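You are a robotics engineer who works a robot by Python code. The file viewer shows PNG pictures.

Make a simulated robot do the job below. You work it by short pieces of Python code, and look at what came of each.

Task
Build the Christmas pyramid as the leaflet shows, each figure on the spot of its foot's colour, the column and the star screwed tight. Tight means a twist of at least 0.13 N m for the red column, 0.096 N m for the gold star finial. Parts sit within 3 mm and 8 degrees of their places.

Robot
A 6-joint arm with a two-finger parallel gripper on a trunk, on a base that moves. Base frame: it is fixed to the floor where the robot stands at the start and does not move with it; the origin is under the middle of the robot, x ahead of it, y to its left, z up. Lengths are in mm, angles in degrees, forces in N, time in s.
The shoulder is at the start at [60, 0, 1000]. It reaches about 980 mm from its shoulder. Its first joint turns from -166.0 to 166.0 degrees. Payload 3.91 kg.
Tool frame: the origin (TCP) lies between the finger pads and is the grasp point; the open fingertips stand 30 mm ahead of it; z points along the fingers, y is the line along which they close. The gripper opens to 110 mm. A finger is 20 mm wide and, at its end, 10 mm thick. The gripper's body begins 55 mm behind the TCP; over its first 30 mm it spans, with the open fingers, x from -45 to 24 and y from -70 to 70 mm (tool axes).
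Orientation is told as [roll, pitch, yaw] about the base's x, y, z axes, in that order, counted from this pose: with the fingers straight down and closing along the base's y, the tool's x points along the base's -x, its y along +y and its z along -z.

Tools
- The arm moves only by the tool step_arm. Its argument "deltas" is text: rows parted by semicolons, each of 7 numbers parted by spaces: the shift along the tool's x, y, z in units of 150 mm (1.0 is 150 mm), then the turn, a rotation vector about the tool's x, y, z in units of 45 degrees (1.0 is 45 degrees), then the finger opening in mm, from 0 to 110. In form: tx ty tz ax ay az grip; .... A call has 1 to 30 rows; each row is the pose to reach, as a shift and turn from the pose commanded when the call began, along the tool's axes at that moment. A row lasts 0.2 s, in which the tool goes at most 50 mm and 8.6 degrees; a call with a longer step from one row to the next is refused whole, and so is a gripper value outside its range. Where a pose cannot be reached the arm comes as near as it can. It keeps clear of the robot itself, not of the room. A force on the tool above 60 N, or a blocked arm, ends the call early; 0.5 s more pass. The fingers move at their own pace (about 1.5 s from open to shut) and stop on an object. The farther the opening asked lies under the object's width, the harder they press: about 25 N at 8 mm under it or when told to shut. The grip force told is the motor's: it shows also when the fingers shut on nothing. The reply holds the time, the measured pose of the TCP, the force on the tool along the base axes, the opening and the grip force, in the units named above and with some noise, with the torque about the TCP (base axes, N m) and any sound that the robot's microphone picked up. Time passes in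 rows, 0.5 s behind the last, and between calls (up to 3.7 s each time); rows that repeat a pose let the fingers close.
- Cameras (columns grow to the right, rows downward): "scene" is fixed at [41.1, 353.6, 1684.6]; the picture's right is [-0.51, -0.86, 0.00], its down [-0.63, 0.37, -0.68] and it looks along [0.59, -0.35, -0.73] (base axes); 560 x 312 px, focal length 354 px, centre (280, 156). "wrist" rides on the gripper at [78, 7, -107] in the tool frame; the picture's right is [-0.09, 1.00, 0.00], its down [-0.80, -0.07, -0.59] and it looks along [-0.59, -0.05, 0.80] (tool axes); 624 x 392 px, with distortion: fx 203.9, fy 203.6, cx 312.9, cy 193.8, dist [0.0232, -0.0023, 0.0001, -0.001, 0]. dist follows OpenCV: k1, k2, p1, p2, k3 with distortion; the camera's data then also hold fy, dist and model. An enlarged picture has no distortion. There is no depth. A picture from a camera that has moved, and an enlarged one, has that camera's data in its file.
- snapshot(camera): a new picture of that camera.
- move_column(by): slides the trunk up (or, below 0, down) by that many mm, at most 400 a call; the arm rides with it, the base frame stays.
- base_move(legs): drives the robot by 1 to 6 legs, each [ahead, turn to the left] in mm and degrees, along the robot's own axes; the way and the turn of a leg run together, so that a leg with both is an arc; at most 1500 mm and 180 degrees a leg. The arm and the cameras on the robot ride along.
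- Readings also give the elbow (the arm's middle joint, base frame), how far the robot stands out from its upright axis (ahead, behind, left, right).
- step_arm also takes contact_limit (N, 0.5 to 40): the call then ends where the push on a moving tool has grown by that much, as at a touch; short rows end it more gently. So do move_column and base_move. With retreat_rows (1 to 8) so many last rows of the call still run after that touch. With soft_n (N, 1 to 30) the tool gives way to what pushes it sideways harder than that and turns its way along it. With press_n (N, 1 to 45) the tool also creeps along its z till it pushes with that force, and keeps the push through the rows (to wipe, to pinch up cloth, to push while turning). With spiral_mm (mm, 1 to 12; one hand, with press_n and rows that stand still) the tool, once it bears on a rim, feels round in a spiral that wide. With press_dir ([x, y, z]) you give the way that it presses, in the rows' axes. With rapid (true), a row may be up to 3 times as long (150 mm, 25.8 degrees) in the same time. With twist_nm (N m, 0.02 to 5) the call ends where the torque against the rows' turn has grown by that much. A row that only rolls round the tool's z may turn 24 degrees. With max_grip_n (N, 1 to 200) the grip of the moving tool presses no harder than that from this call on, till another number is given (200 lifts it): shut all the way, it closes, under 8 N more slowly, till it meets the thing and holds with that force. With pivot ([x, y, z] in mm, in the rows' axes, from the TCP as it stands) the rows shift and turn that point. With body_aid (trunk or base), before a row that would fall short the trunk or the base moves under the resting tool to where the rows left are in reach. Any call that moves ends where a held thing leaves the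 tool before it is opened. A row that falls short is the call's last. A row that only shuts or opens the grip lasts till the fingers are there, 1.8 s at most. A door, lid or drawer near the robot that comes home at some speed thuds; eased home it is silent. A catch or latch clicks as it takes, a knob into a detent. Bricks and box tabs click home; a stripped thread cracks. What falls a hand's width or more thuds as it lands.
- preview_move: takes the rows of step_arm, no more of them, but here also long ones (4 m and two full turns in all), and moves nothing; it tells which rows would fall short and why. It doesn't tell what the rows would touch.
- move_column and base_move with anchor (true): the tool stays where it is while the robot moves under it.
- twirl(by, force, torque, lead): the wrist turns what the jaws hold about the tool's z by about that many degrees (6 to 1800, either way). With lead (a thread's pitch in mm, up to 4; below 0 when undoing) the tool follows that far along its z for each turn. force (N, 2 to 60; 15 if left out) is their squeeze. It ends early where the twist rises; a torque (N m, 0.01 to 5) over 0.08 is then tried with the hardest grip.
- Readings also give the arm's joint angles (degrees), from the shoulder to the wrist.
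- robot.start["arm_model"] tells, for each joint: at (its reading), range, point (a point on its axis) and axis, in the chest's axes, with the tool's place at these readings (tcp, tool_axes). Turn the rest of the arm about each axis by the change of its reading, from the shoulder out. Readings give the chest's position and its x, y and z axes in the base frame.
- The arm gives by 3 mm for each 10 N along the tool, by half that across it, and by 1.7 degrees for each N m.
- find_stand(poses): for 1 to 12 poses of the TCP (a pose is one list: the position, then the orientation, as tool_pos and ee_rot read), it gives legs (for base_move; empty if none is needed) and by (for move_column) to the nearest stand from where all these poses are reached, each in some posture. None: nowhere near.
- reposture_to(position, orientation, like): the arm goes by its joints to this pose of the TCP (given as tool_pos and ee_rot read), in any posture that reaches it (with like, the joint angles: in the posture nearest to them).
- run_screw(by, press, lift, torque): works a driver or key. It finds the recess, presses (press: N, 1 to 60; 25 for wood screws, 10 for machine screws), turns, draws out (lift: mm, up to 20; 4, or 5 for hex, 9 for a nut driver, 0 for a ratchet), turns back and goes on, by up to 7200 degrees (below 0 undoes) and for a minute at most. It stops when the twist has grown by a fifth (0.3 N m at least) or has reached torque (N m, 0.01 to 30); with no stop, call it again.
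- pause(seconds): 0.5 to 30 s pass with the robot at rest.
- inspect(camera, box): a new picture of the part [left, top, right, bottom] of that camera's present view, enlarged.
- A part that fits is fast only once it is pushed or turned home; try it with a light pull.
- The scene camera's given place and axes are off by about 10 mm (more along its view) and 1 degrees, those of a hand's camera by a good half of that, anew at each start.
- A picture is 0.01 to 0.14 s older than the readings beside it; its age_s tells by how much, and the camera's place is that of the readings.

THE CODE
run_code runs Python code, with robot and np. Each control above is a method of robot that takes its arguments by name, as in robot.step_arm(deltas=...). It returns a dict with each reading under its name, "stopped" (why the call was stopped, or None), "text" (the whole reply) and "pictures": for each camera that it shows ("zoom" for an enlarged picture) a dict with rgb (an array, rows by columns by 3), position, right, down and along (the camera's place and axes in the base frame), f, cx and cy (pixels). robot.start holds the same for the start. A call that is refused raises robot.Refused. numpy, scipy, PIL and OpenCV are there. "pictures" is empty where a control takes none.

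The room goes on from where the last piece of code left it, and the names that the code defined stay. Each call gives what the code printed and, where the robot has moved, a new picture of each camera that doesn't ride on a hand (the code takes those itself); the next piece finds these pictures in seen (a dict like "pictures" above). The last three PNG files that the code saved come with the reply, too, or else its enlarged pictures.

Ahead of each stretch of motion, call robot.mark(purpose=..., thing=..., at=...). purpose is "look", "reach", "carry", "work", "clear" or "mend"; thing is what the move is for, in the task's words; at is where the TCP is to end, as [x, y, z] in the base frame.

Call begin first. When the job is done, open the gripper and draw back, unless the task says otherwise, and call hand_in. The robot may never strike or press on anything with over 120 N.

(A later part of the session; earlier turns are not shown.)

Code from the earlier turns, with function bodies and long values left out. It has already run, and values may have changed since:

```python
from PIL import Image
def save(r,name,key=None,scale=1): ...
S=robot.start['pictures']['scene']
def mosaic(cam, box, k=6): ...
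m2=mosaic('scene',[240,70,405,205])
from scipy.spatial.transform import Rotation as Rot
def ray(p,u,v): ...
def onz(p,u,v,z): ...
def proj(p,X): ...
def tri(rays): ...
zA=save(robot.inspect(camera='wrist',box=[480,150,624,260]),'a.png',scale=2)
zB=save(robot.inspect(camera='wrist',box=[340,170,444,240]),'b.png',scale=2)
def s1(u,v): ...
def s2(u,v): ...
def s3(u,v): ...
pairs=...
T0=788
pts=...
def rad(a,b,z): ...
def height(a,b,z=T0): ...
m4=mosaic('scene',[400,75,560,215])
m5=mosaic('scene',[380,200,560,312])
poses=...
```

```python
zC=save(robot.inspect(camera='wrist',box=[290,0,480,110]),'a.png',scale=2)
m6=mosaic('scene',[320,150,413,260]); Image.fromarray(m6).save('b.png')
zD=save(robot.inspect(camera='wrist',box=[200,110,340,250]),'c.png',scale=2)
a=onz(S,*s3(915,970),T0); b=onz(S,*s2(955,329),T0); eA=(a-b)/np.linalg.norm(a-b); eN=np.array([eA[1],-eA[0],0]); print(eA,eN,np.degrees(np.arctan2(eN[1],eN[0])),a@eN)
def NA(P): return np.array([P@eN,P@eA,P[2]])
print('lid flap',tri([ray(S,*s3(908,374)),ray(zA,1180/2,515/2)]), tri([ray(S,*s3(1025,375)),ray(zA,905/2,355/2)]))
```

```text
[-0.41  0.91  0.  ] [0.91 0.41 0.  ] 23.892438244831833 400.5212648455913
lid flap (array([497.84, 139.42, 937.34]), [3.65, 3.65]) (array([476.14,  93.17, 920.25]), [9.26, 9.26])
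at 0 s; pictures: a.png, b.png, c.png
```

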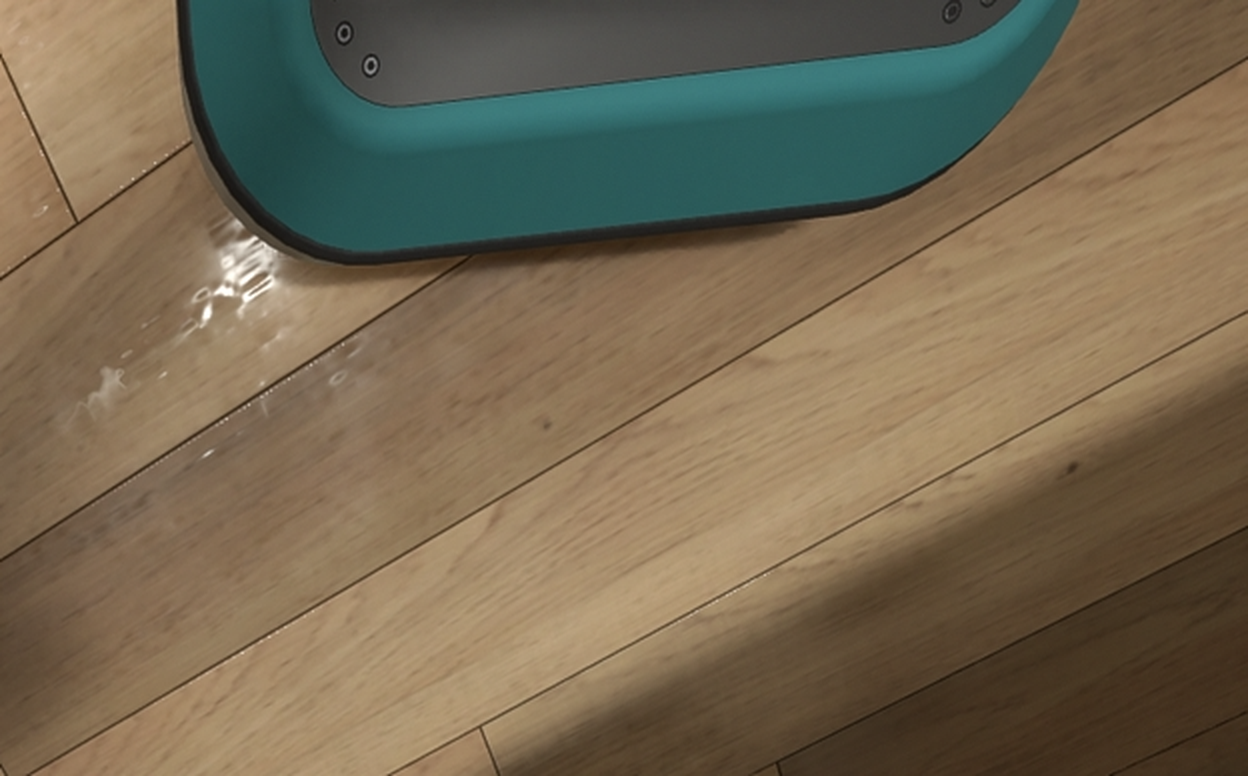

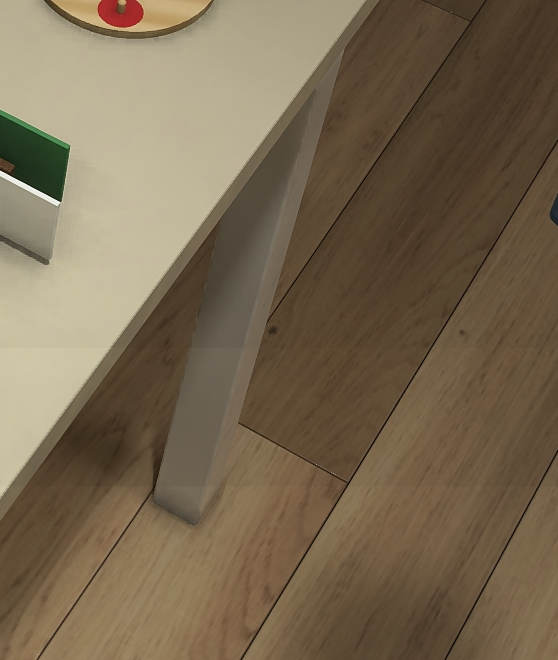

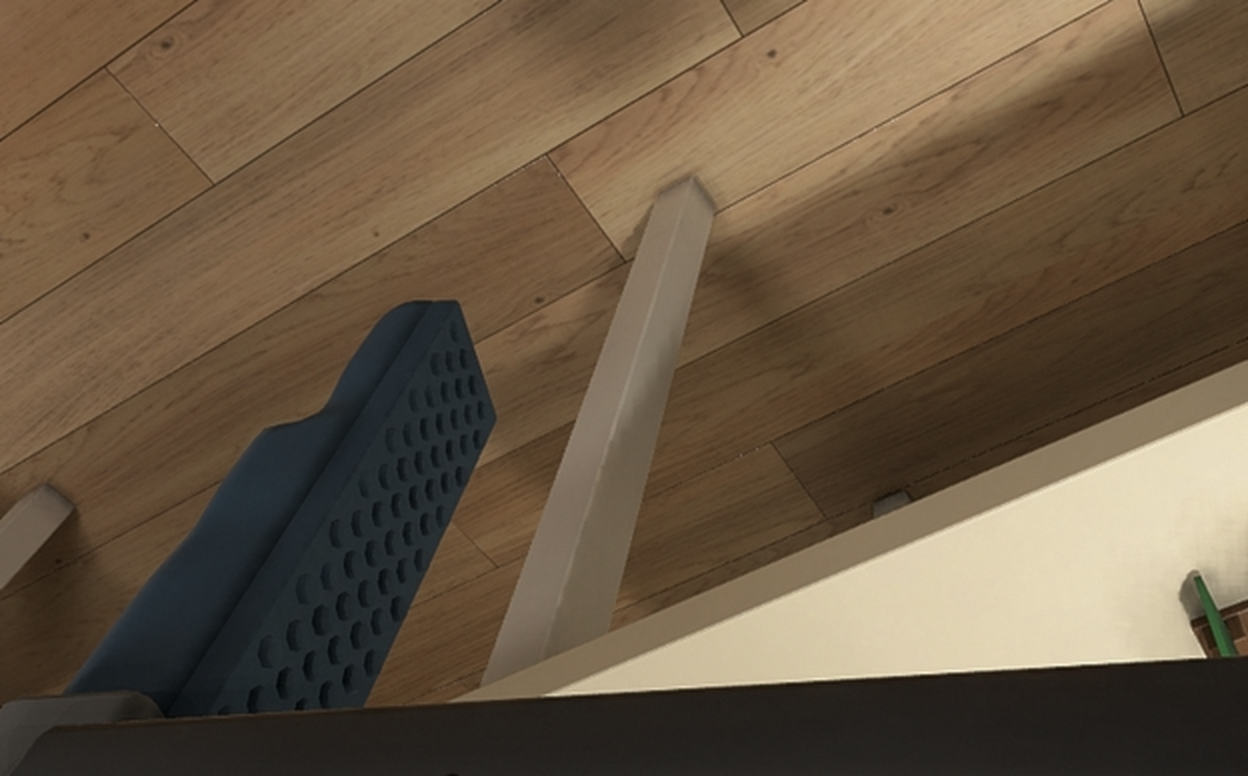

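```python
print('leg',NA(onz(S,320+196/6,150+524/6,0)),NA(onz(zD,693/2,177/2,0)),tri([ray(S,320+196/6,150+524/6),ray(zD,693/2,177/2)]))
for p in [(350,264),(850,212),(190,100),(1075,10)]:
    print([onz(zC,p[0]/2,p[1]/2,z) for z in (50,150,250)])
for p in [(390,106),(950,45),(310,20)]:
    print([onz(zC,p[0]/2,p[1]/2,z) for z in (150,250,350)])
for k,(a,z) in pts.items(): print(k,NA(onz(S,*a,z)))
```

```text
leg [ 437.56 -718.37    0.  ] [ 462.36 -715.32    0.  ] (array([ 681.41, -455.88,   52.08]), [9.79, 9.79])
[array([ 262.34, -125.01,   50.  ]), array([ 262.68, -136.63,  150.  ]), array([ 263.02, -148.25,  250.  ])]
[array([264.07, 185.25,  50.  ]), array([264.25, 144.96, 150.  ]), array([264.43, 104.67, 250.  ])]
[array([ 175.23, -220.49,   50.  ]), array([ 183.62, -223.29,  150.  ]), array([ 192.  , -226.09,  250.  ])]
[array([181.59, 295.87,  50.  ]), array([189.39, 245.36, 150.  ]), array([197.19, 194.85, 250.  ])]
[array([ 195.75, -114.75,  150.  ]), array([ 202.91, -128.6 ,  250.  ]), array([ 210.06, -142.45,  350.  ])]
[array([197.58, 183.11, 150.  ]), array([204.55, 138.94, 250.  ]), array([211.51,  94.77, 350.  ])]
[array([ 157.39, -157.57,  150.  ]), array([ 168.45, -167.06,  250.  ]), array([ 179.51, -176.55,  350.  ])]
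base_top [ 798.69 -525.76  816.  ]
star [ 919.08 -686.32  788.  ]
hub [ 544.31 -690.56  788.  ]
drum [ 457.   -703.48  788.  ]
plate [ 527.19 -547.51  788.  ]
tree [ 641.43 -494.74  788.  ]
column [ 641.74 -405.35  788.  ]
angel [716.46  11.17 788.  ]
snow [685.34 151.74 788.  ]
b1 [644.73 -99.47 816.  ]
b2 [ 644.48 -148.26  816.  ]
b3 [ 644.24 -198.02  816.  ]
b4 [ 643.6  -247.29  816.  ]
b1tip [710.39 -91.3  813.  ]
b4tip [ 711.63 -240.38  813.  ]
tablecorner_near [ 400.52 -771.76  788.  ]
tablecorner_far [ 973.33 -762.82  788.  ]
tableedge [400.52  75.09 788.  ]
tableedge2 [ 399.53 -319.61  788.  ]
leafL [760.13  16.02 788.  ]
leafR [ 759.87 -399.92  788.  ]
card [ 753.92 -734.43  828.  ]
dome [ 670.5  -321.47  788.  ]
dome2 [726.74  87.   788.  ]
dome3 [877.96  75.68 788.  ]
redbox_a [602.98 127.59 858.  ]
redbox_b [598.53 -48.99 858.  ]
cottage [700.63 185.4  788.  ]
at 0 s; pictures: none, as the robot has not moved
```

```python
print(NA(onz(zD,49/2,487/2,0)),onz(zD,49/2,487/2,0))
def sim(legs):
    x=y=h=0
    for L,a in legs:
        for i in range(100):
            hm=h+a/200; x+=L/100*np.cos(np.radians(hm)); y+=L/100*np.sin(np.radians(hm)); h+=a/100
    return x,y,h
legs=[[139,-66.5],[177,0],[189,90.4]]
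x,y,h=sim(legs); print(x,y,h,NA(np.array([x,y,0])))
robot.mark(purpose='reach',thing='plate with the coloured spots',at=[759,-395,1026])
r=robot.base_move(legs=legs); print(r['text'])
w=save(robot.snapshot(camera='wrist'),'a.png',scale=2)
```

```text
[  409.93 -1657.54     0.  ] [ 1046.15 -1349.47     0.  ]
338.7938449773054 -296.07883468022186 23.90000000000016 [ 189.84 -407.93    0.  ]
time_s: 8.8
tool_pos: [761.5, -412.4, 1026.8]
ee_rot: [0.3, -0.1, 23.6]
contact_force: [-0.5, 0.2, -0.3]
torque: [0.04, 0.0, -0.01]
gripper_width: 110.1
grip_force: 0.1
joint angles: [42.3, 1.9, 0.0, 120.6, 0.2, 57.7, -42.4]
elbow: [447.9, -305.1, 1397.9]
trunk travel left (down, up): [-425.0, 185.0]
robot x, y, heading: [342.0, -315.6, 23.3]
stands out: [402.0, 260.0, 263.0, 327.0]
chest position: [344.5, -312.4, 999.9]
chest axes: [[0.9176, 0.3976, -0.0002], [-0.3976, 0.9176, -0.0002], [0.0001, 0.0002, 1.0]]
at 9 s; pictures: scene, a.png
```

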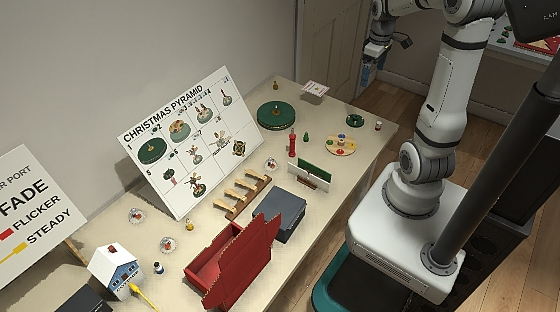

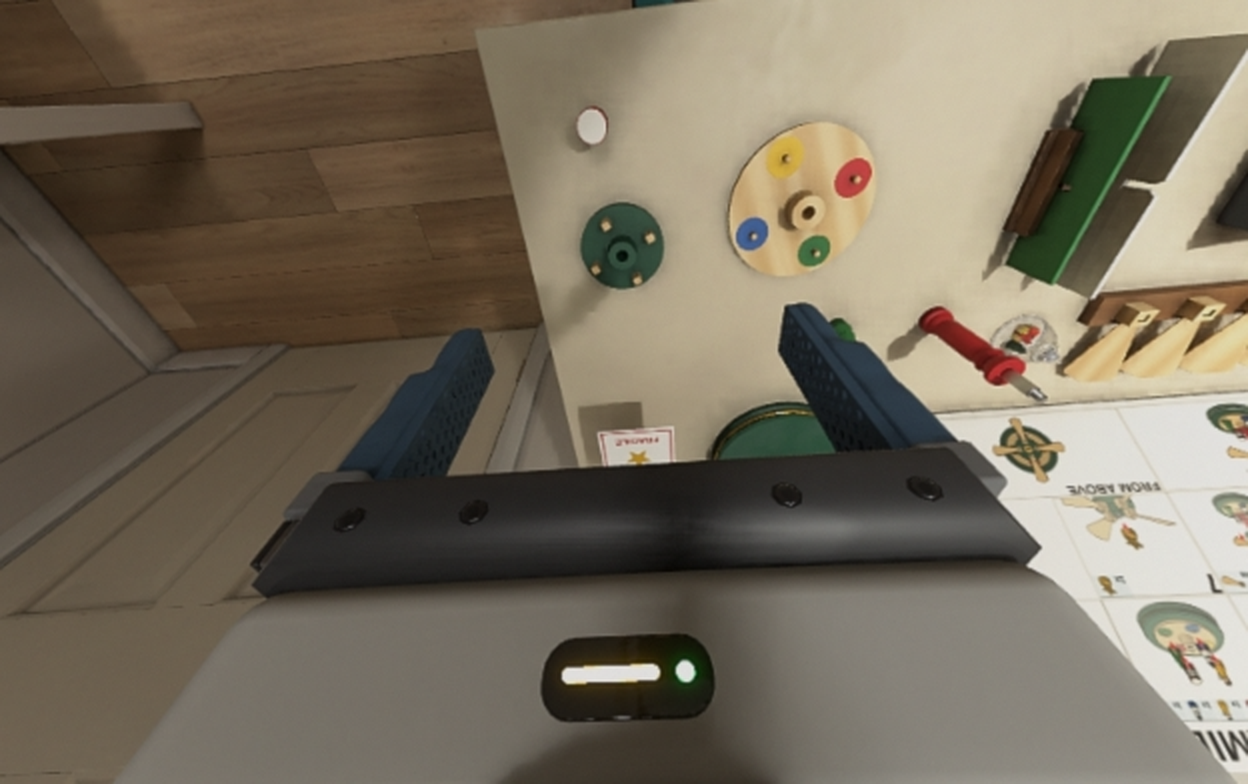

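```python
rs=[robot.snapshot(camera='wrist') for i in range(4)]
for r in rs:
    p=r['pictures']['wrist']; print(r.get('time_s'),r.get('tool_pos'),r.get('ee_rot'),p['position'],repr(p['along']*1000),repr(p['right']*1000))
print(rs[0].keys(), rs[0]['text'])
views={}
def zoom(name,cam,box,fn=None,scale=2):
    z=robot.inspect(camera=cam,box=[float(b) for b in box])['pictures']['zoom']; views[name]=z
    if fn: Image.fromarray(z['rgb']).resize((z['rgb'].shape[1]*scale,z['rgb'].shape[0]*scale),Image.BICUBIC).save(fn)
    return z
zoom('p1_plate','wrist',[340,56,470,142],'a.png')
zoom('p1_hub','wrist',[240,45,400,150],'b.png')
zoom('p1_fing','wrist',[200,130,440,250],'c.png')
```

```text
None None None [ 688.  -437.2 1132.8] array([ 562.6,  190. , -804.7]) array([-315.2,  949. ,    3.7])
None None None [ 688.  -437.2 1132.8] array([ 562.6,  190. , -804.7]) array([-315.2,  949. ,    3.7])
None None None [ 688.  -437.2 1132.8] array([ 562.6,  190. , -804.7]) array([-315.2,  949. ,    3.7])
None None None [ 688.  -437.2 1132.8] array([ 562.6,  190. , -804.7]) array([-315.2,  949. ,    3.7])
dict_keys(['stopped', 'text', 'taken', 'pictures']) taken
at 9 s; pictures: a.png, b.png, c.png
```

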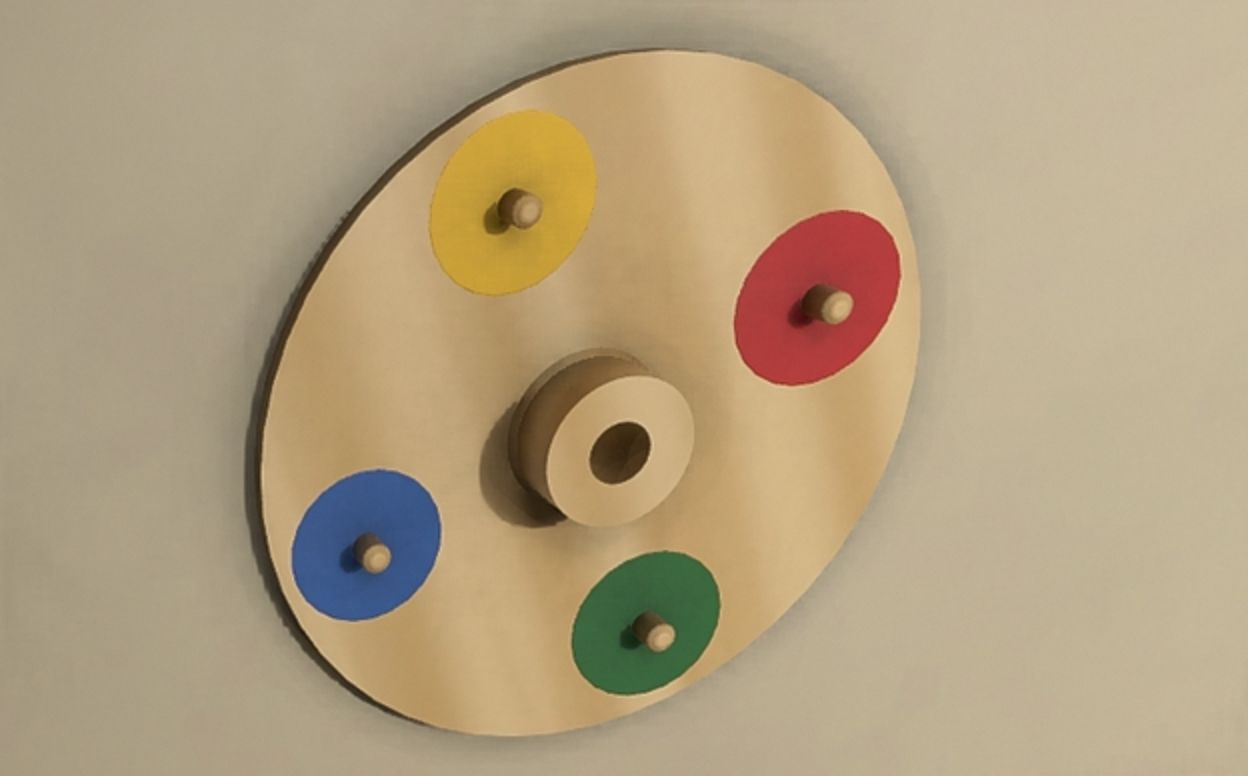

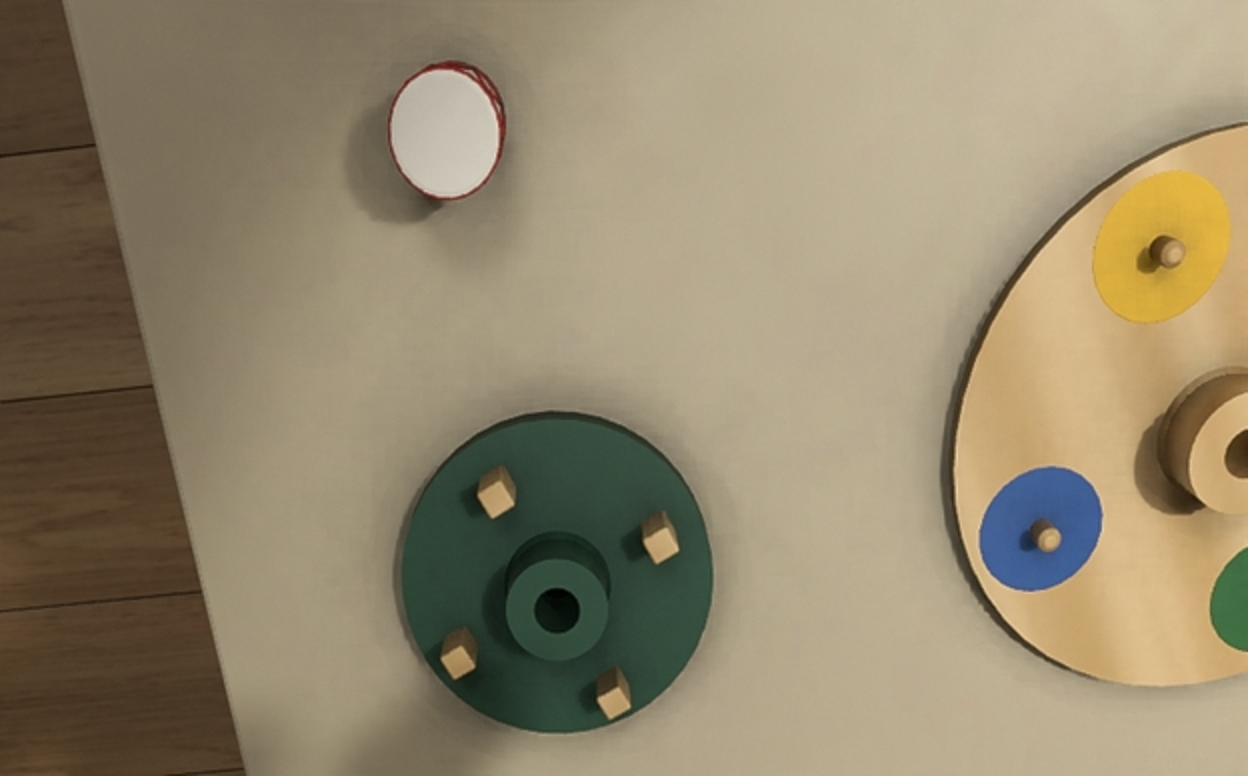

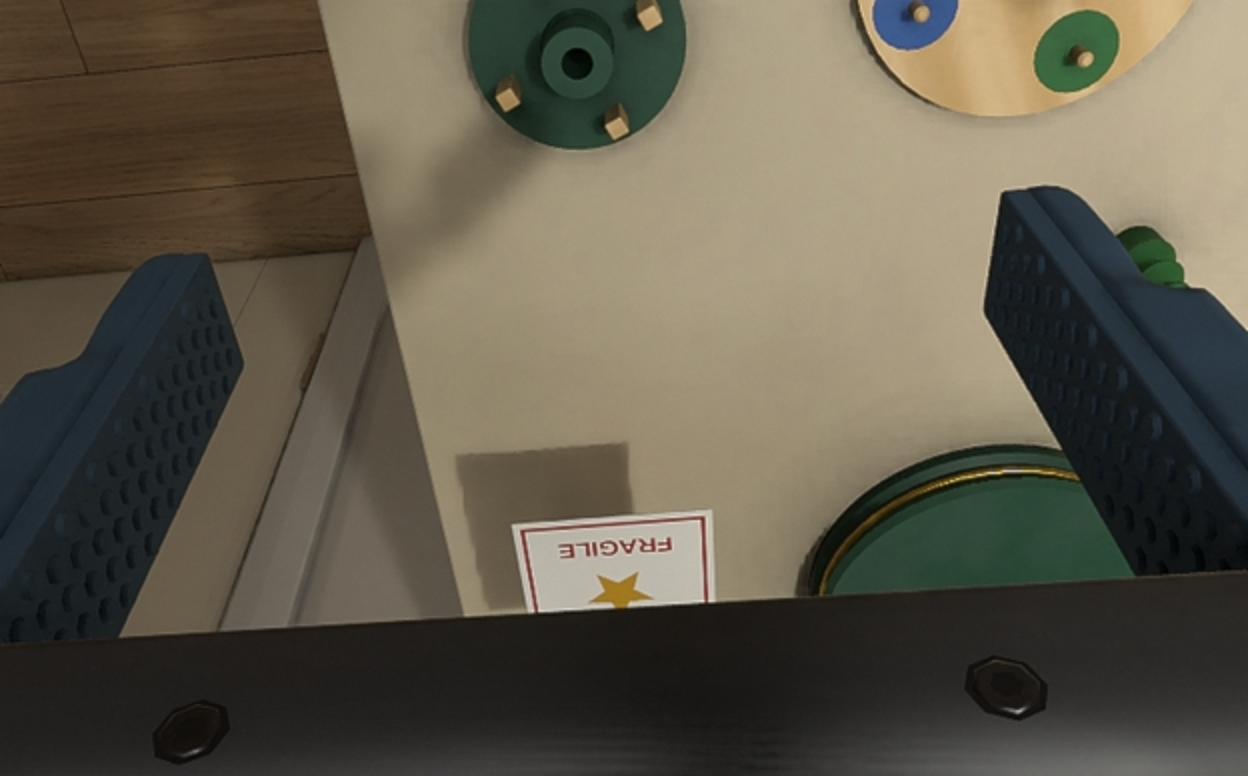

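```python
zoom('fL','wrist',[165,158,280,243],'a.png')
zoom('fR','wrist',[375,145,490,230],'b.png')
zoom('body','wrist',[110,210,530,310],'c.png')
for k in ['fL','fR','body']: print({a:b for a,b in views[k].items() if a in('f','cx','cy')},views[k]['rgb'].shape)
```

```text
{'f': 931.6, 'cx': 720.4, 'cy': 163.5} (388, 624, 3)
{'f': 933.4, 'cx': -230.0, 'cy': 222.8} (388, 624, 3)
{'f': 309.4, 'cx': 300.8, 'cy': 94.5} (388, 624, 3)
at 9 s; pictures: a.png, b.png, c.png
```

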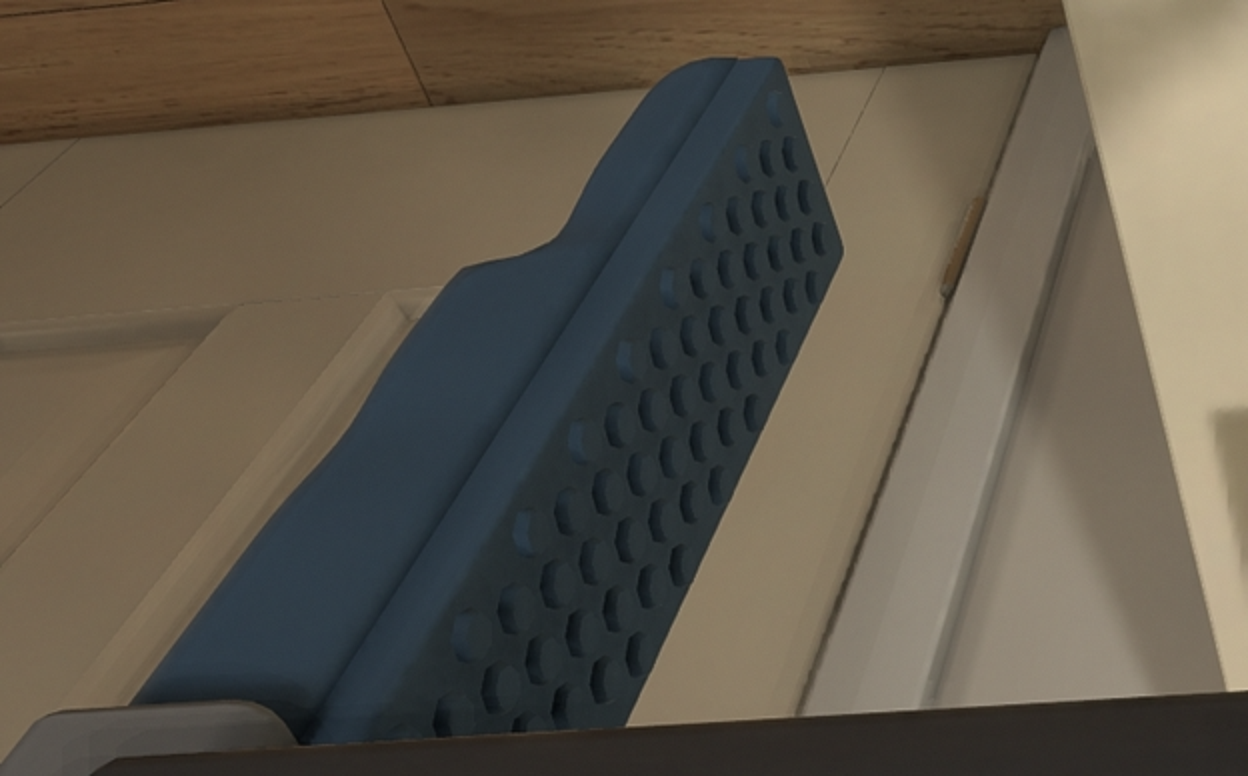

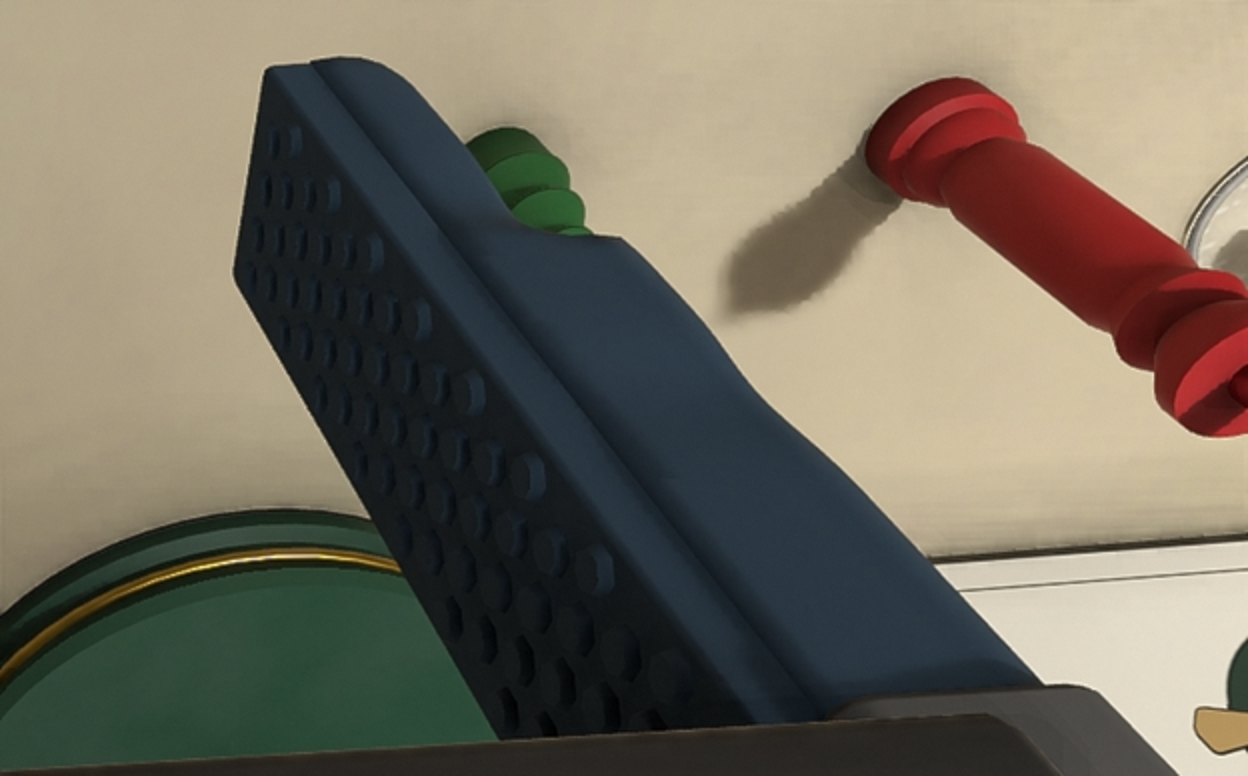

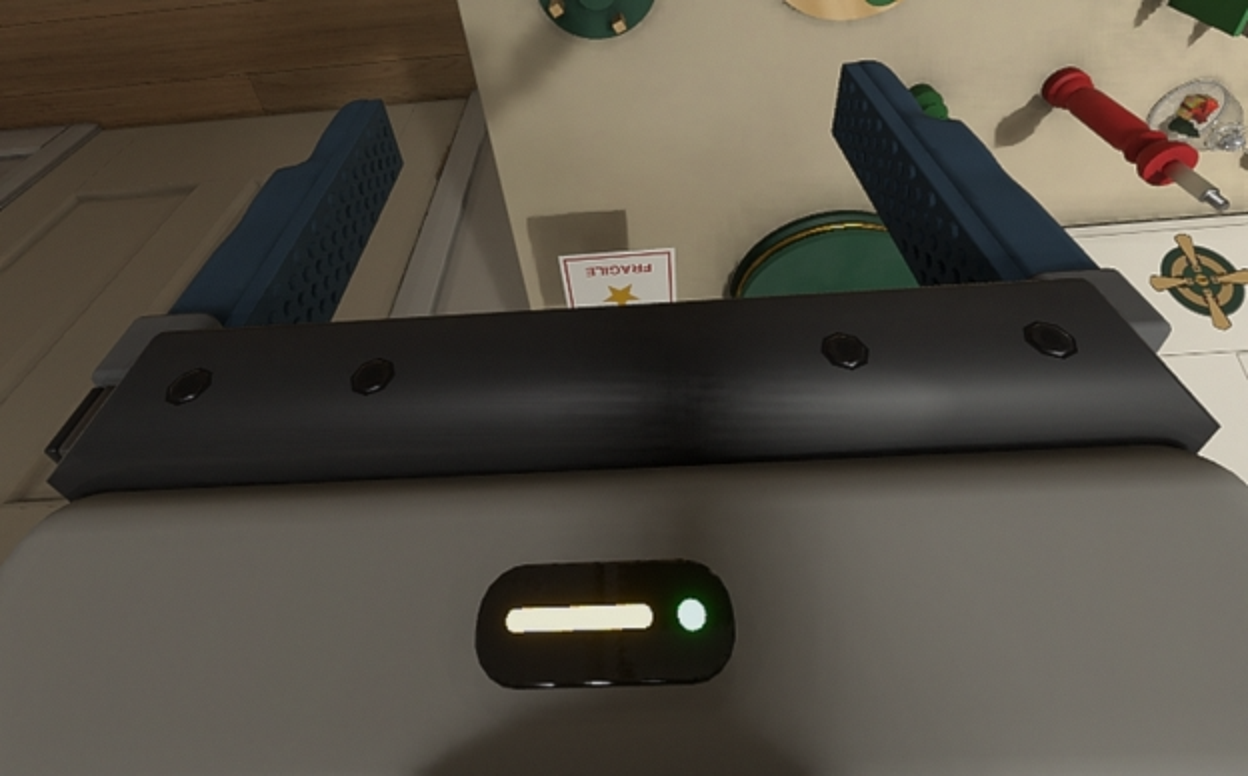

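```python
zoom('p1_col','wrist',[440,120,624,235],'a.png')
zoom('p1_rack','wrist',[470,10,624,150],'b.png')
zoom('s1_hand','scene',[335,42,428,94],'c.png')
```

```text
at 9 s; pictures: a.png, b.png, c.png
```

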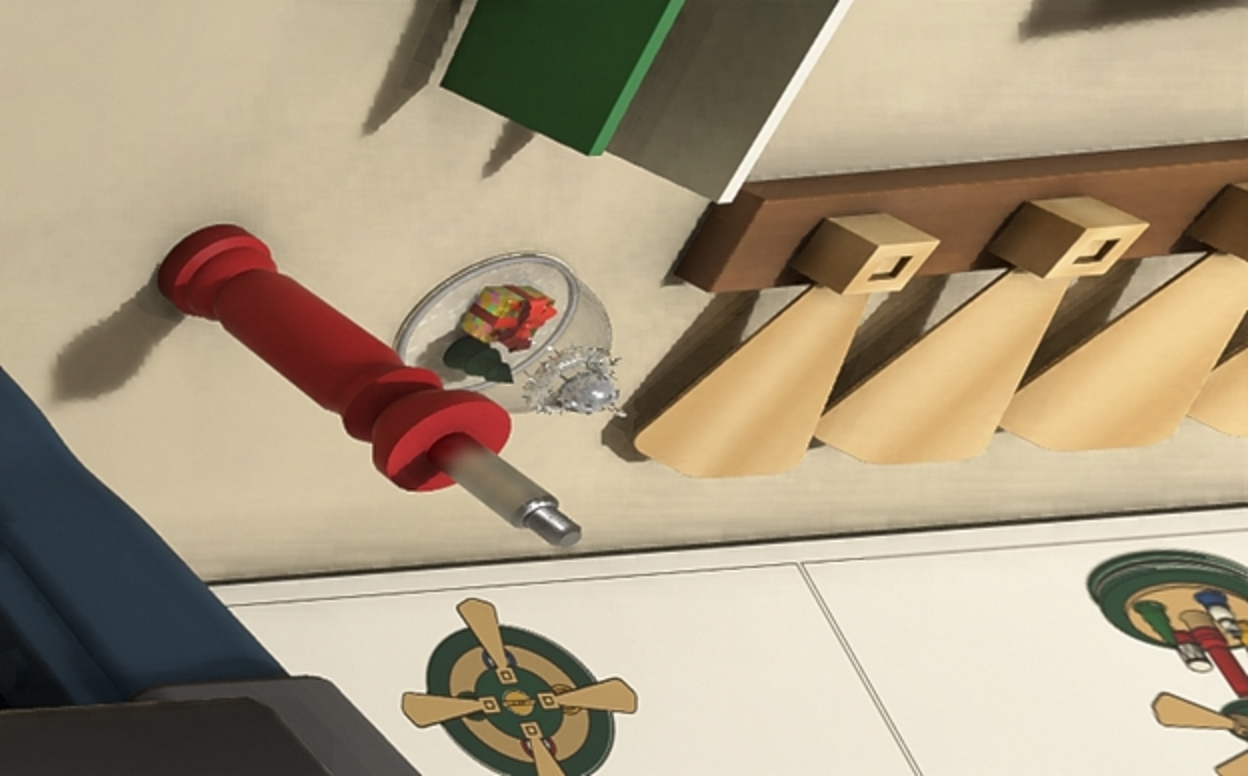

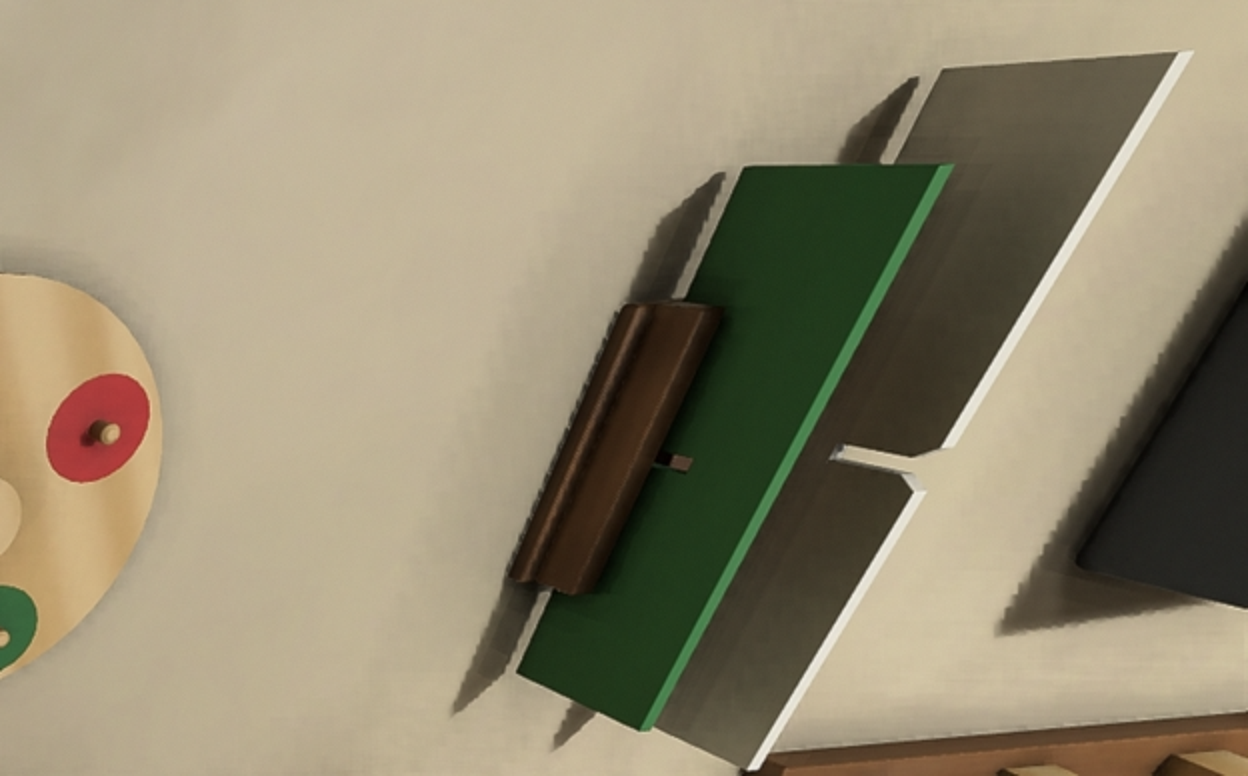

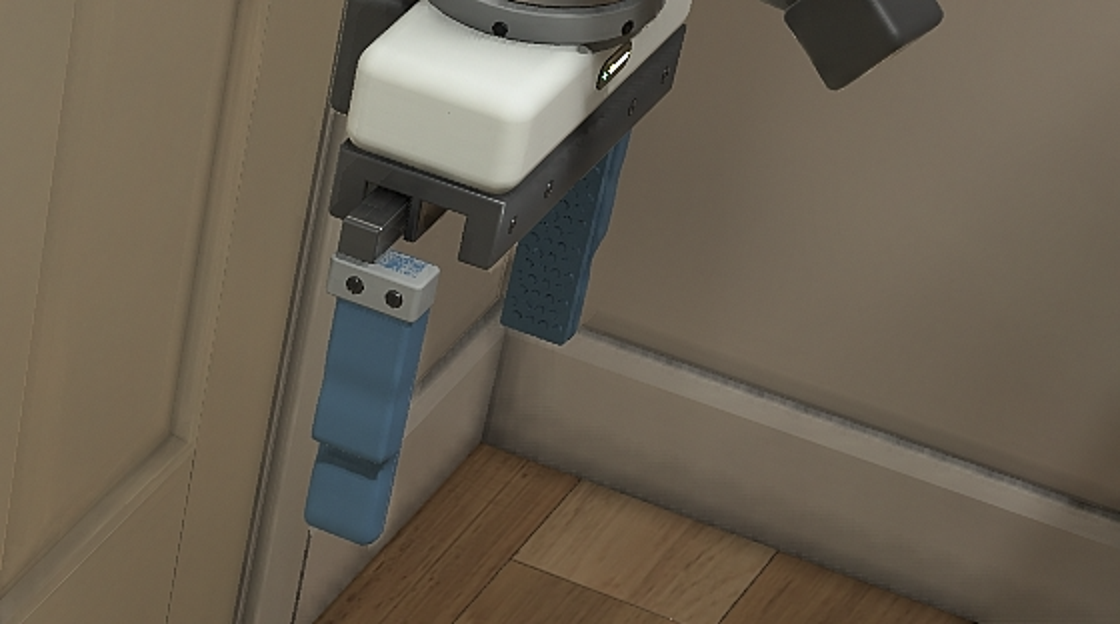

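```python
from scipy.optimize import least_squares
R0=np.diag([-1.,1,-1])
def Rtool(e): return Rot.from_euler('xyz',e,degrees=True).as_matrix()@R0
def camR(p):
    M=np.c_[p['right'],p['down'],p['along']]; U,_,Vt=np.linalg.svd(M); return U@Vt
poses={}
def addpose(name,r,p):
    poses[name]=dict(pos=np.array(r['tool_pos'],float),R=Rtool(r['ee_rot']),cpos=np.array(p['position'],float),cR=camR(p))
addpose('p0',robot.start,zA); 
addpose('p1',dict(tool_pos=[761.5,-412.4,1026.8],ee_rot=[0.3,-0.1,23.6]),views['fL'])
for k,P in poses.items():
    print(k,P['R'].T@(P['cpos']-P['pos']),Rot.from_matrix(P['R'].T@P['cR']).as_euler('xyz',degrees=True))
views['zA']=zA;views['zB']=zB;views['zD']=zD
def sview(l,t): return dict(f=353.7*6,cx=(280-l)*6,cy=(156-t)*6,scene=True,sc=1)
views['m1']=sview(110,60);views['m2']=sview(240,70);views['m3']=sview(110,150);views['m4']=sview(400,75);views['m6']=sview(320,150)
for k in ['zA','zB','zD']: views[k]['pose']='p0'
for k in ['p1_plate','p1_hub','p1_fing','fL','fR','body','p1_col','p1_rack']: views[k]['pose']='p1'
views['s1_hand']['scene']=True; views['s1_hand']['pose']='p1'; views['m4']['pose']='p0'
OBS=[]
def ob(view,sig=1.5,**kw):
    v=views[view]; sc=v.get('sc',2)
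    for n,(u,w_) in kw.items():
        OBS.append((view,n,(u/sc-v['cx'])/v['f'],(w_/sc-v['cy'])/v['f'],sig/sc/v['f']))
# tool-fixed points start with T_
ob('fL',T_Lp=(779,58),T_Lm=(844,252)); ob('fR',T_Rp=(265,69),T_Rm=(233,274))
ob('body',T_s1=(188,386),T_s2=(372,376),T_s3=(845,350),T_s4=(1051,339),sig=2.5)
ob('body',T_c1=(158,333),T_c2=(1087,278),T_d1=(47,483),T_d2=(1220,425),sig=2)
ob('s1_hand',T_Lp=(563,345),T_Lm=(501,323),T_c2=(487,269),T_d2=(505,201),T_d1=(685,28),sig=3)
ob('m4',T_Lp=(317,583),T_Lm=(277,557),T_c2=(219,571),T_d2=(229,533),sig=2)
ob('p1_plate',pl_hole=(620,452),pl_y=(523,210),pl_r=(834,305),pl_b=(375,558),pl_g=(659,636))
ob('p1_hub',hub_hole=(557,610),drum_top=(445,133),hub_a=(496,499),hub_b=(661,544),hub_c=(458,660),hub_d=(614,700))
ob('p1_fing',card1=(512,524),card2=(711,509))
ob('p1_col',col_top=(569,535),gtop_far=(596,154),wtop_far=(726,202),b4=(890,267),b3=(1097,250))
ob('p1_rack',wtop_near=(1185,52),gtop_near=(946,165))
ob('zB',wtop_near=(650,533)); ob('zA',halo=(891,621),leafc=(763,597),handle=(543,208),sig=3)
ob('zD',leg=(693,177),sig=3); ob('m6',leg=(196,524),sig=2)
ob('m3',halo=(465,417),leafc=(410,431),handle=(1078,478),sig=2); ob('m3',b4=(922,167),b3=(863,226),sig=1)
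def f2(u,v,l,t): return ((l-240)*6+u/3,(t-70)*6+v/3)
ob('m2',sig=0.7,pl_hole=f2(387,635,320,105),pl_y=f2(585,697,320,105),pl_r=f2(366,814,320,105),pl_b=f2(395,535,320,105),pl_g=f2(179,646,320,105),
   hub_hole=f2(646,210,320,105),drum_top=f2(1065,320,320,105),hub_a=f2(766,234,320,105),hub_b=f2(636,297,320,105),hub_c=f2(650,144,320,105),hub_d=f2(522,204,320,105),col_top=f2(230,149,280,120))
ob('m2',sig=1,card1=(538,108),card2=(482,160),gtop_far=(349,525),wtop_far=(288,552),wtop_near=(540,682),gtop_near=(549,626))
CON=[]  # extra constraints: functions of the point dict giving residuals
def tool_con(X):
    r=[]
    for n,s in (('T_Lp',-1),('T_Lm',-1),('T_Rp',1),('T_Rm',1)): r+=[(X[n][1]-55*s)/0.15,(X[n][2]-30)/0.3]
    r+=[(X['T_Lp'][0]+X['T_Lm'][0])/0.1,(X['T_Rp'][0]-X['T_Lp'][0])/0.05,(X['T_Rm'][0]-X['T_Lm'][0])/0.05,(X['T_Lp'][0]-9.7)/0.7,(X['T_Lp'][2]-X['T_Rp'][2])/0.05,(X['T_Lm'][2]-X['T_Rm'][2])/0.05,(X['T_Lm'][2]-X['T_Lp'][2])/0.1]
    for a,b in (('T_s1','T_s4'),('T_s2','T_s3'),('T_c1','T_c2'),('T_d1','T_d2')):
        r+=list((X[a]*[1,-1,1]-X[b])/0.1)
    r+=[(X['T_s1'][0]-24.5)/1.5,(X['T_s2'][0]-X['T_s1'][0])/0.1,(X['T_c1'][0]-24)/1.0,(X['T_d1'][0]-X['T_c1'][0])/0.3,(X['T_d1'][1]-X['T_c1'][1])/0.3]
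    return r
CON.append(tool_con)
def samez(*ns,s=0.2): CON.append(lambda X:[(X[n][2]-X[ns[0]][2])/s for n in ns[1:]])
def samexy(a,b,s=0.2): CON.append(lambda X:list((X[a][:2]-X[b][:2])/s))
samez('pl_y','pl_r','pl_b','pl_g'); samez('hub_a','hub_b','hub_c','hub_d'); samez('b3','b4'); samez('gtop_far','gtop_near'); samez('wtop_far','wtop_near')
CON.append(lambda X:[X['leg'][2]/1.0])
CAL=dict(w=np.zeros(6),s=np.zeros(6),d={},X={})
SR=camR(S); SP=np.array(S['position'],float)
def nominal():
    t=np.mean([P['R'].T@(P['cpos']-P['pos']) for P in poses.values()],0)
    R=Rot.from_matrix([P['R'].T@P['cR'] for P in poses.values()]).mean().as_matrix()
    return t,R
def rv(v): return Rot.from_rotvec(np.radians(v)).as_matrix()
def toolpose(pn,d=None):
    P=poses[pn]; t,R=CAL['nom']
    if d is None: d=CAL['d'].get(pn,np.zeros(6))
    return P['pos']+d[:3],rv(d[3:])@P['R']
def mount(w=None):
    t,R=CAL['nom']; w=CAL['w'] if w is None else w
    return t+w[:3],rv(w[3:])@R
def scenecam(s=None):
    s=CAL['s'] if s is None else s
    return SP+s[:3],rv(s[3:])@SR
def cam(view):
    v=dict(views[view])
    if v.get('scene'): p,R=scenecam()
    else:
        tp,tR=toolpose(v['pose']); mt,mR=mount(); p,R=tp+tR@mt,tR@mR
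    sc=v.get('sc',2)
    return dict(position=p,right=R[:,0],down=R[:,1],along=R[:,2],f=v['f']*sc,cx=v['cx']*sc,cy=v['cy']*sc)
def solve(verbose=True):
    CAL['nom']=nominal()
    names=sorted({o[1] for o in OBS}); pn=sorted({views[o[0]].get('pose') for o in OBS}-{None})
    X0=CAL['X']
    for n in names:
        if n in X0: continue
        os_=[o for o in OBS if o[1]==n]; rays=[]
        for o in os_:
            c=cam(o[0]); d=c['along']+o[2]*c['right']+o[3]*c['down']; d/=np.linalg.norm(d); p=c['position']
            if n.startswith('T_'):
                tp,tR=toolpose(views[o[0]]['pose']); p=tR.T@(p-tp); d=tR.T@d
            rays.append((p,d))
        if len(rays)>1 and max(np.linalg.norm(r[0]-rays[0][0]) for r in rays)>10: X0[n]=tri(rays)[0]
        elif n.startswith('T_'): X0[n]=rays[0][0]+rays[0][1]*120
        else: p,d=rays[0]; X0[n]=p+d*(810-p[2])/d[2]
    x0=np.concatenate([CAL['w'],CAL['s']]+[CAL['d'].get(p,np.zeros(6)) for p in pn]+[X0[n] for n in names])
    ni={n:i for i,n in enumerate(names)}; pi={p:i for i,p in enumerate(pn)}
    oi=np.array([ni[o[1]] for o in OBS]); op=np.array([pi.get(views[o[0]].get('pose'),0) for o in OBS])
    osc=np.array([bool(views[o[0]].get('scene')) for o in OBS]); oT=np.array([o[1].startswith('T_') for o in OBS])
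    uv=np.array([o[2:4] for o in OBS]); sg=np.array([o[4] for o in OBS])
    PP=np.array([poses[p]['pos'] for p in pn]); PR=np.array([poses[p]['R'] for p in pn])
    def res(x,split=False):
        D=x[12:12+6*len(pn)].reshape(-1,6); X=x[12+6*len(pn):].reshape(-1,3)
        tp=PP+D[:,:3]; tR=rv(D[:,3:])@PR
        mt,mR=mount(x[:6]); sp,sR=scenecam(x[6:12])
        Y=X[oi]
        W=np.where(oT[:,None],tp[op]+np.einsum('nij,nj->ni',tR[op],Y),Y)
        Tl=np.einsum('nji,nj->ni',tR[op],W-tp[op])
        C=np.where(osc[:,None],(W-sp)@sR,(Tl-mt)@mR)
        e=(C[:,:2]/C[:,2:]-uv)/sg[:,None]
        if split: return e
        Xd={n:X[i] for n,i in ni.items()}
        rc=[]
        for c in CON: rc+=list(c(Xd))
        return np.concatenate([e.ravel(),x[:3]/5,x[3:6]/0.7,x[6:9]/12,x[9:12]/1.2,(D/[.4,.4,.4,.1,.1,.1]).ravel(),rc,((X-np.array([X0[n] for n in names]))/500).ravel()])
    so=least_squares(res,x0,loss='soft_l1',f_scale=2.0,max_nfev=60)
    x=so.x; CAL['w']=x[:6]; CAL['s']=x[6:12]
    for p,i in pi.items(): CAL['d'][p]=x[12+6*i:18+6*i]
    for n,i in ni.items(): X0[n]=x[12+6*len(pn)+3*i:][:3]
    cov=np.sqrt(np.diag(np.linalg.pinv(so.jac.T@so.jac)))
    CAL['sd']={n:cov[12+6*len(pn)+3*i:][:3] for n,i in ni.items()}
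    e=res(x,True)
    if verbose:
        print('wrist',CAL['w'],'+-',cov[:6]); print('scene',CAL['s'],'+-',cov[6:12]); print('rms',np.sqrt((e**2).mean()))
        for o,q in zip(OBS,e):
            if np.abs(q).max()>2.5: print('  out',o[0],o[1],q)
solve()
for n in sorted(CAL['X']): print(n,CAL['X'][n],CAL['sd'][n])
print(CAL['d'])
```

```text
p0 [  78.21    6.9  -106.64] [-36.41  -0.06  95.08]
p1 [  77.1     7.26 -106.1 ] [-36.35  -0.1   95.23]
wrist [-1.55 -3.    2.18 -0.15  0.1  -0.26] +- [0.37 0.24 0.34 0.08 0.14 0.07]
scene [  3.88  -1.67 -10.56   0.2   -0.44   0.27] +- [1.87 2.74 2.5  0.14 0.12 0.08]
rms 0.5000746079236758
T_Lm [ -9.39 -55.    29.99] [0.1  0.13 0.16]
T_Lp [  9.4  -55.07  29.98] [0.1  0.13 0.16]
T_Rm [-9.38 55.03 29.99] [0.1  0.12 0.16]
T_Rp [ 9.39 55.01 29.97] [0.1  0.12 0.16]
T_c1 [ 22.64 -54.18 -54.19] [0.48 0.44 0.47]
T_c2 [ 22.64  54.17 -54.19] [0.49 0.44 0.47]
T_d1 [ 22.58 -54.23 -72.67] [0.49 0.44 0.37]
T_d2 [ 22.56  54.22 -72.65] [0.49 0.44 0.37]
T_s1 [ 26.05 -42.87 -64.97] [1.46 1.28 1.2 ]
T_s2 [ 26.05 -23.76 -64.96] [1.46 0.73 1.2 ]
T_s3 [ 26.05  23.76 -64.97] [1.47 0.72 1.2 ]
T_s4 [ 26.05  42.89 -64.99] [1.47 1.27 1.2 ]
b3 [682.46  83.78 807.31] [1.04 1.13 1.24]
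b4 [702.93  38.01 807.25] [0.99 1.05 1.23]
card1 [ 936.82 -381.67  855.58] [1.29 0.79 1.33]
card2 [ 908.81 -318.66  855.76] [1.12 0.76 1.22]
col_top [ 764.45 -106.66  904.77] [0.76 0.79 0.91]
drum_top [ 717.2  -451.91  810.92] [0.65 0.62 1.09]
gtop_far [703.18 -91.02 831.53] [0.81 0.86 0.91]
gtop_near [ 589.26 -142.77  831.5 ] [0.75 0.77 0.9 ]
halo [662.99 303.58 824.52] [1.56 1.7  1.71]
handle [473.94  80.09 852.43] [1.03 1.24 1.29]
hub_a [ 776.32 -424.62  802.13] [0.74 0.66 1.01]
hub_b [ 774.06 -388.89  802.12] [0.74 0.64 1.01]
hub_c [ 811.69 -422.44  802.12] [0.82 0.68 1.02]
hub_d [ 809.49 -386.77  802.13] [0.82 0.67 1.02]
hub_hole [ 793.23 -405.67  804.75] [0.8  0.66 1.16]
leafc [699.99 327.39 782.37] [1.75 1.79 1.89]
leg [ 709.26 -467.33    0.04] [2.91 3.03 1.  ]
pl_b [ 748.65 -308.66  793.07] [0.71 0.64 0.88]
pl_g [ 744.45 -252.44  793.05] [0.74 0.69 0.88]
pl_hole [ 718.36 -282.36  803.46] [0.68 0.64 0.92]
pl_r [ 688.21 -256.69  792.98] [0.69 0.66 0.87]
pl_y [ 692.57 -313.07  793.02] [0.66 0.61 0.86]
wtop_far [702.35 -51.9  831.77] [0.85 0.9  0.91]
wtop_near [ 561.02 -116.49  831.7 ] [0.78 0.69 0.89]
{'p0': array([-0.08, -0.12,  0.17,  0.02, -0.01, -0.03]), 'p1': array([ 0.02,  0.15, -0.12, -0.05,  0.01, -0.  ])}
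at 9 s; pictures: none, as the robot has not moved
```

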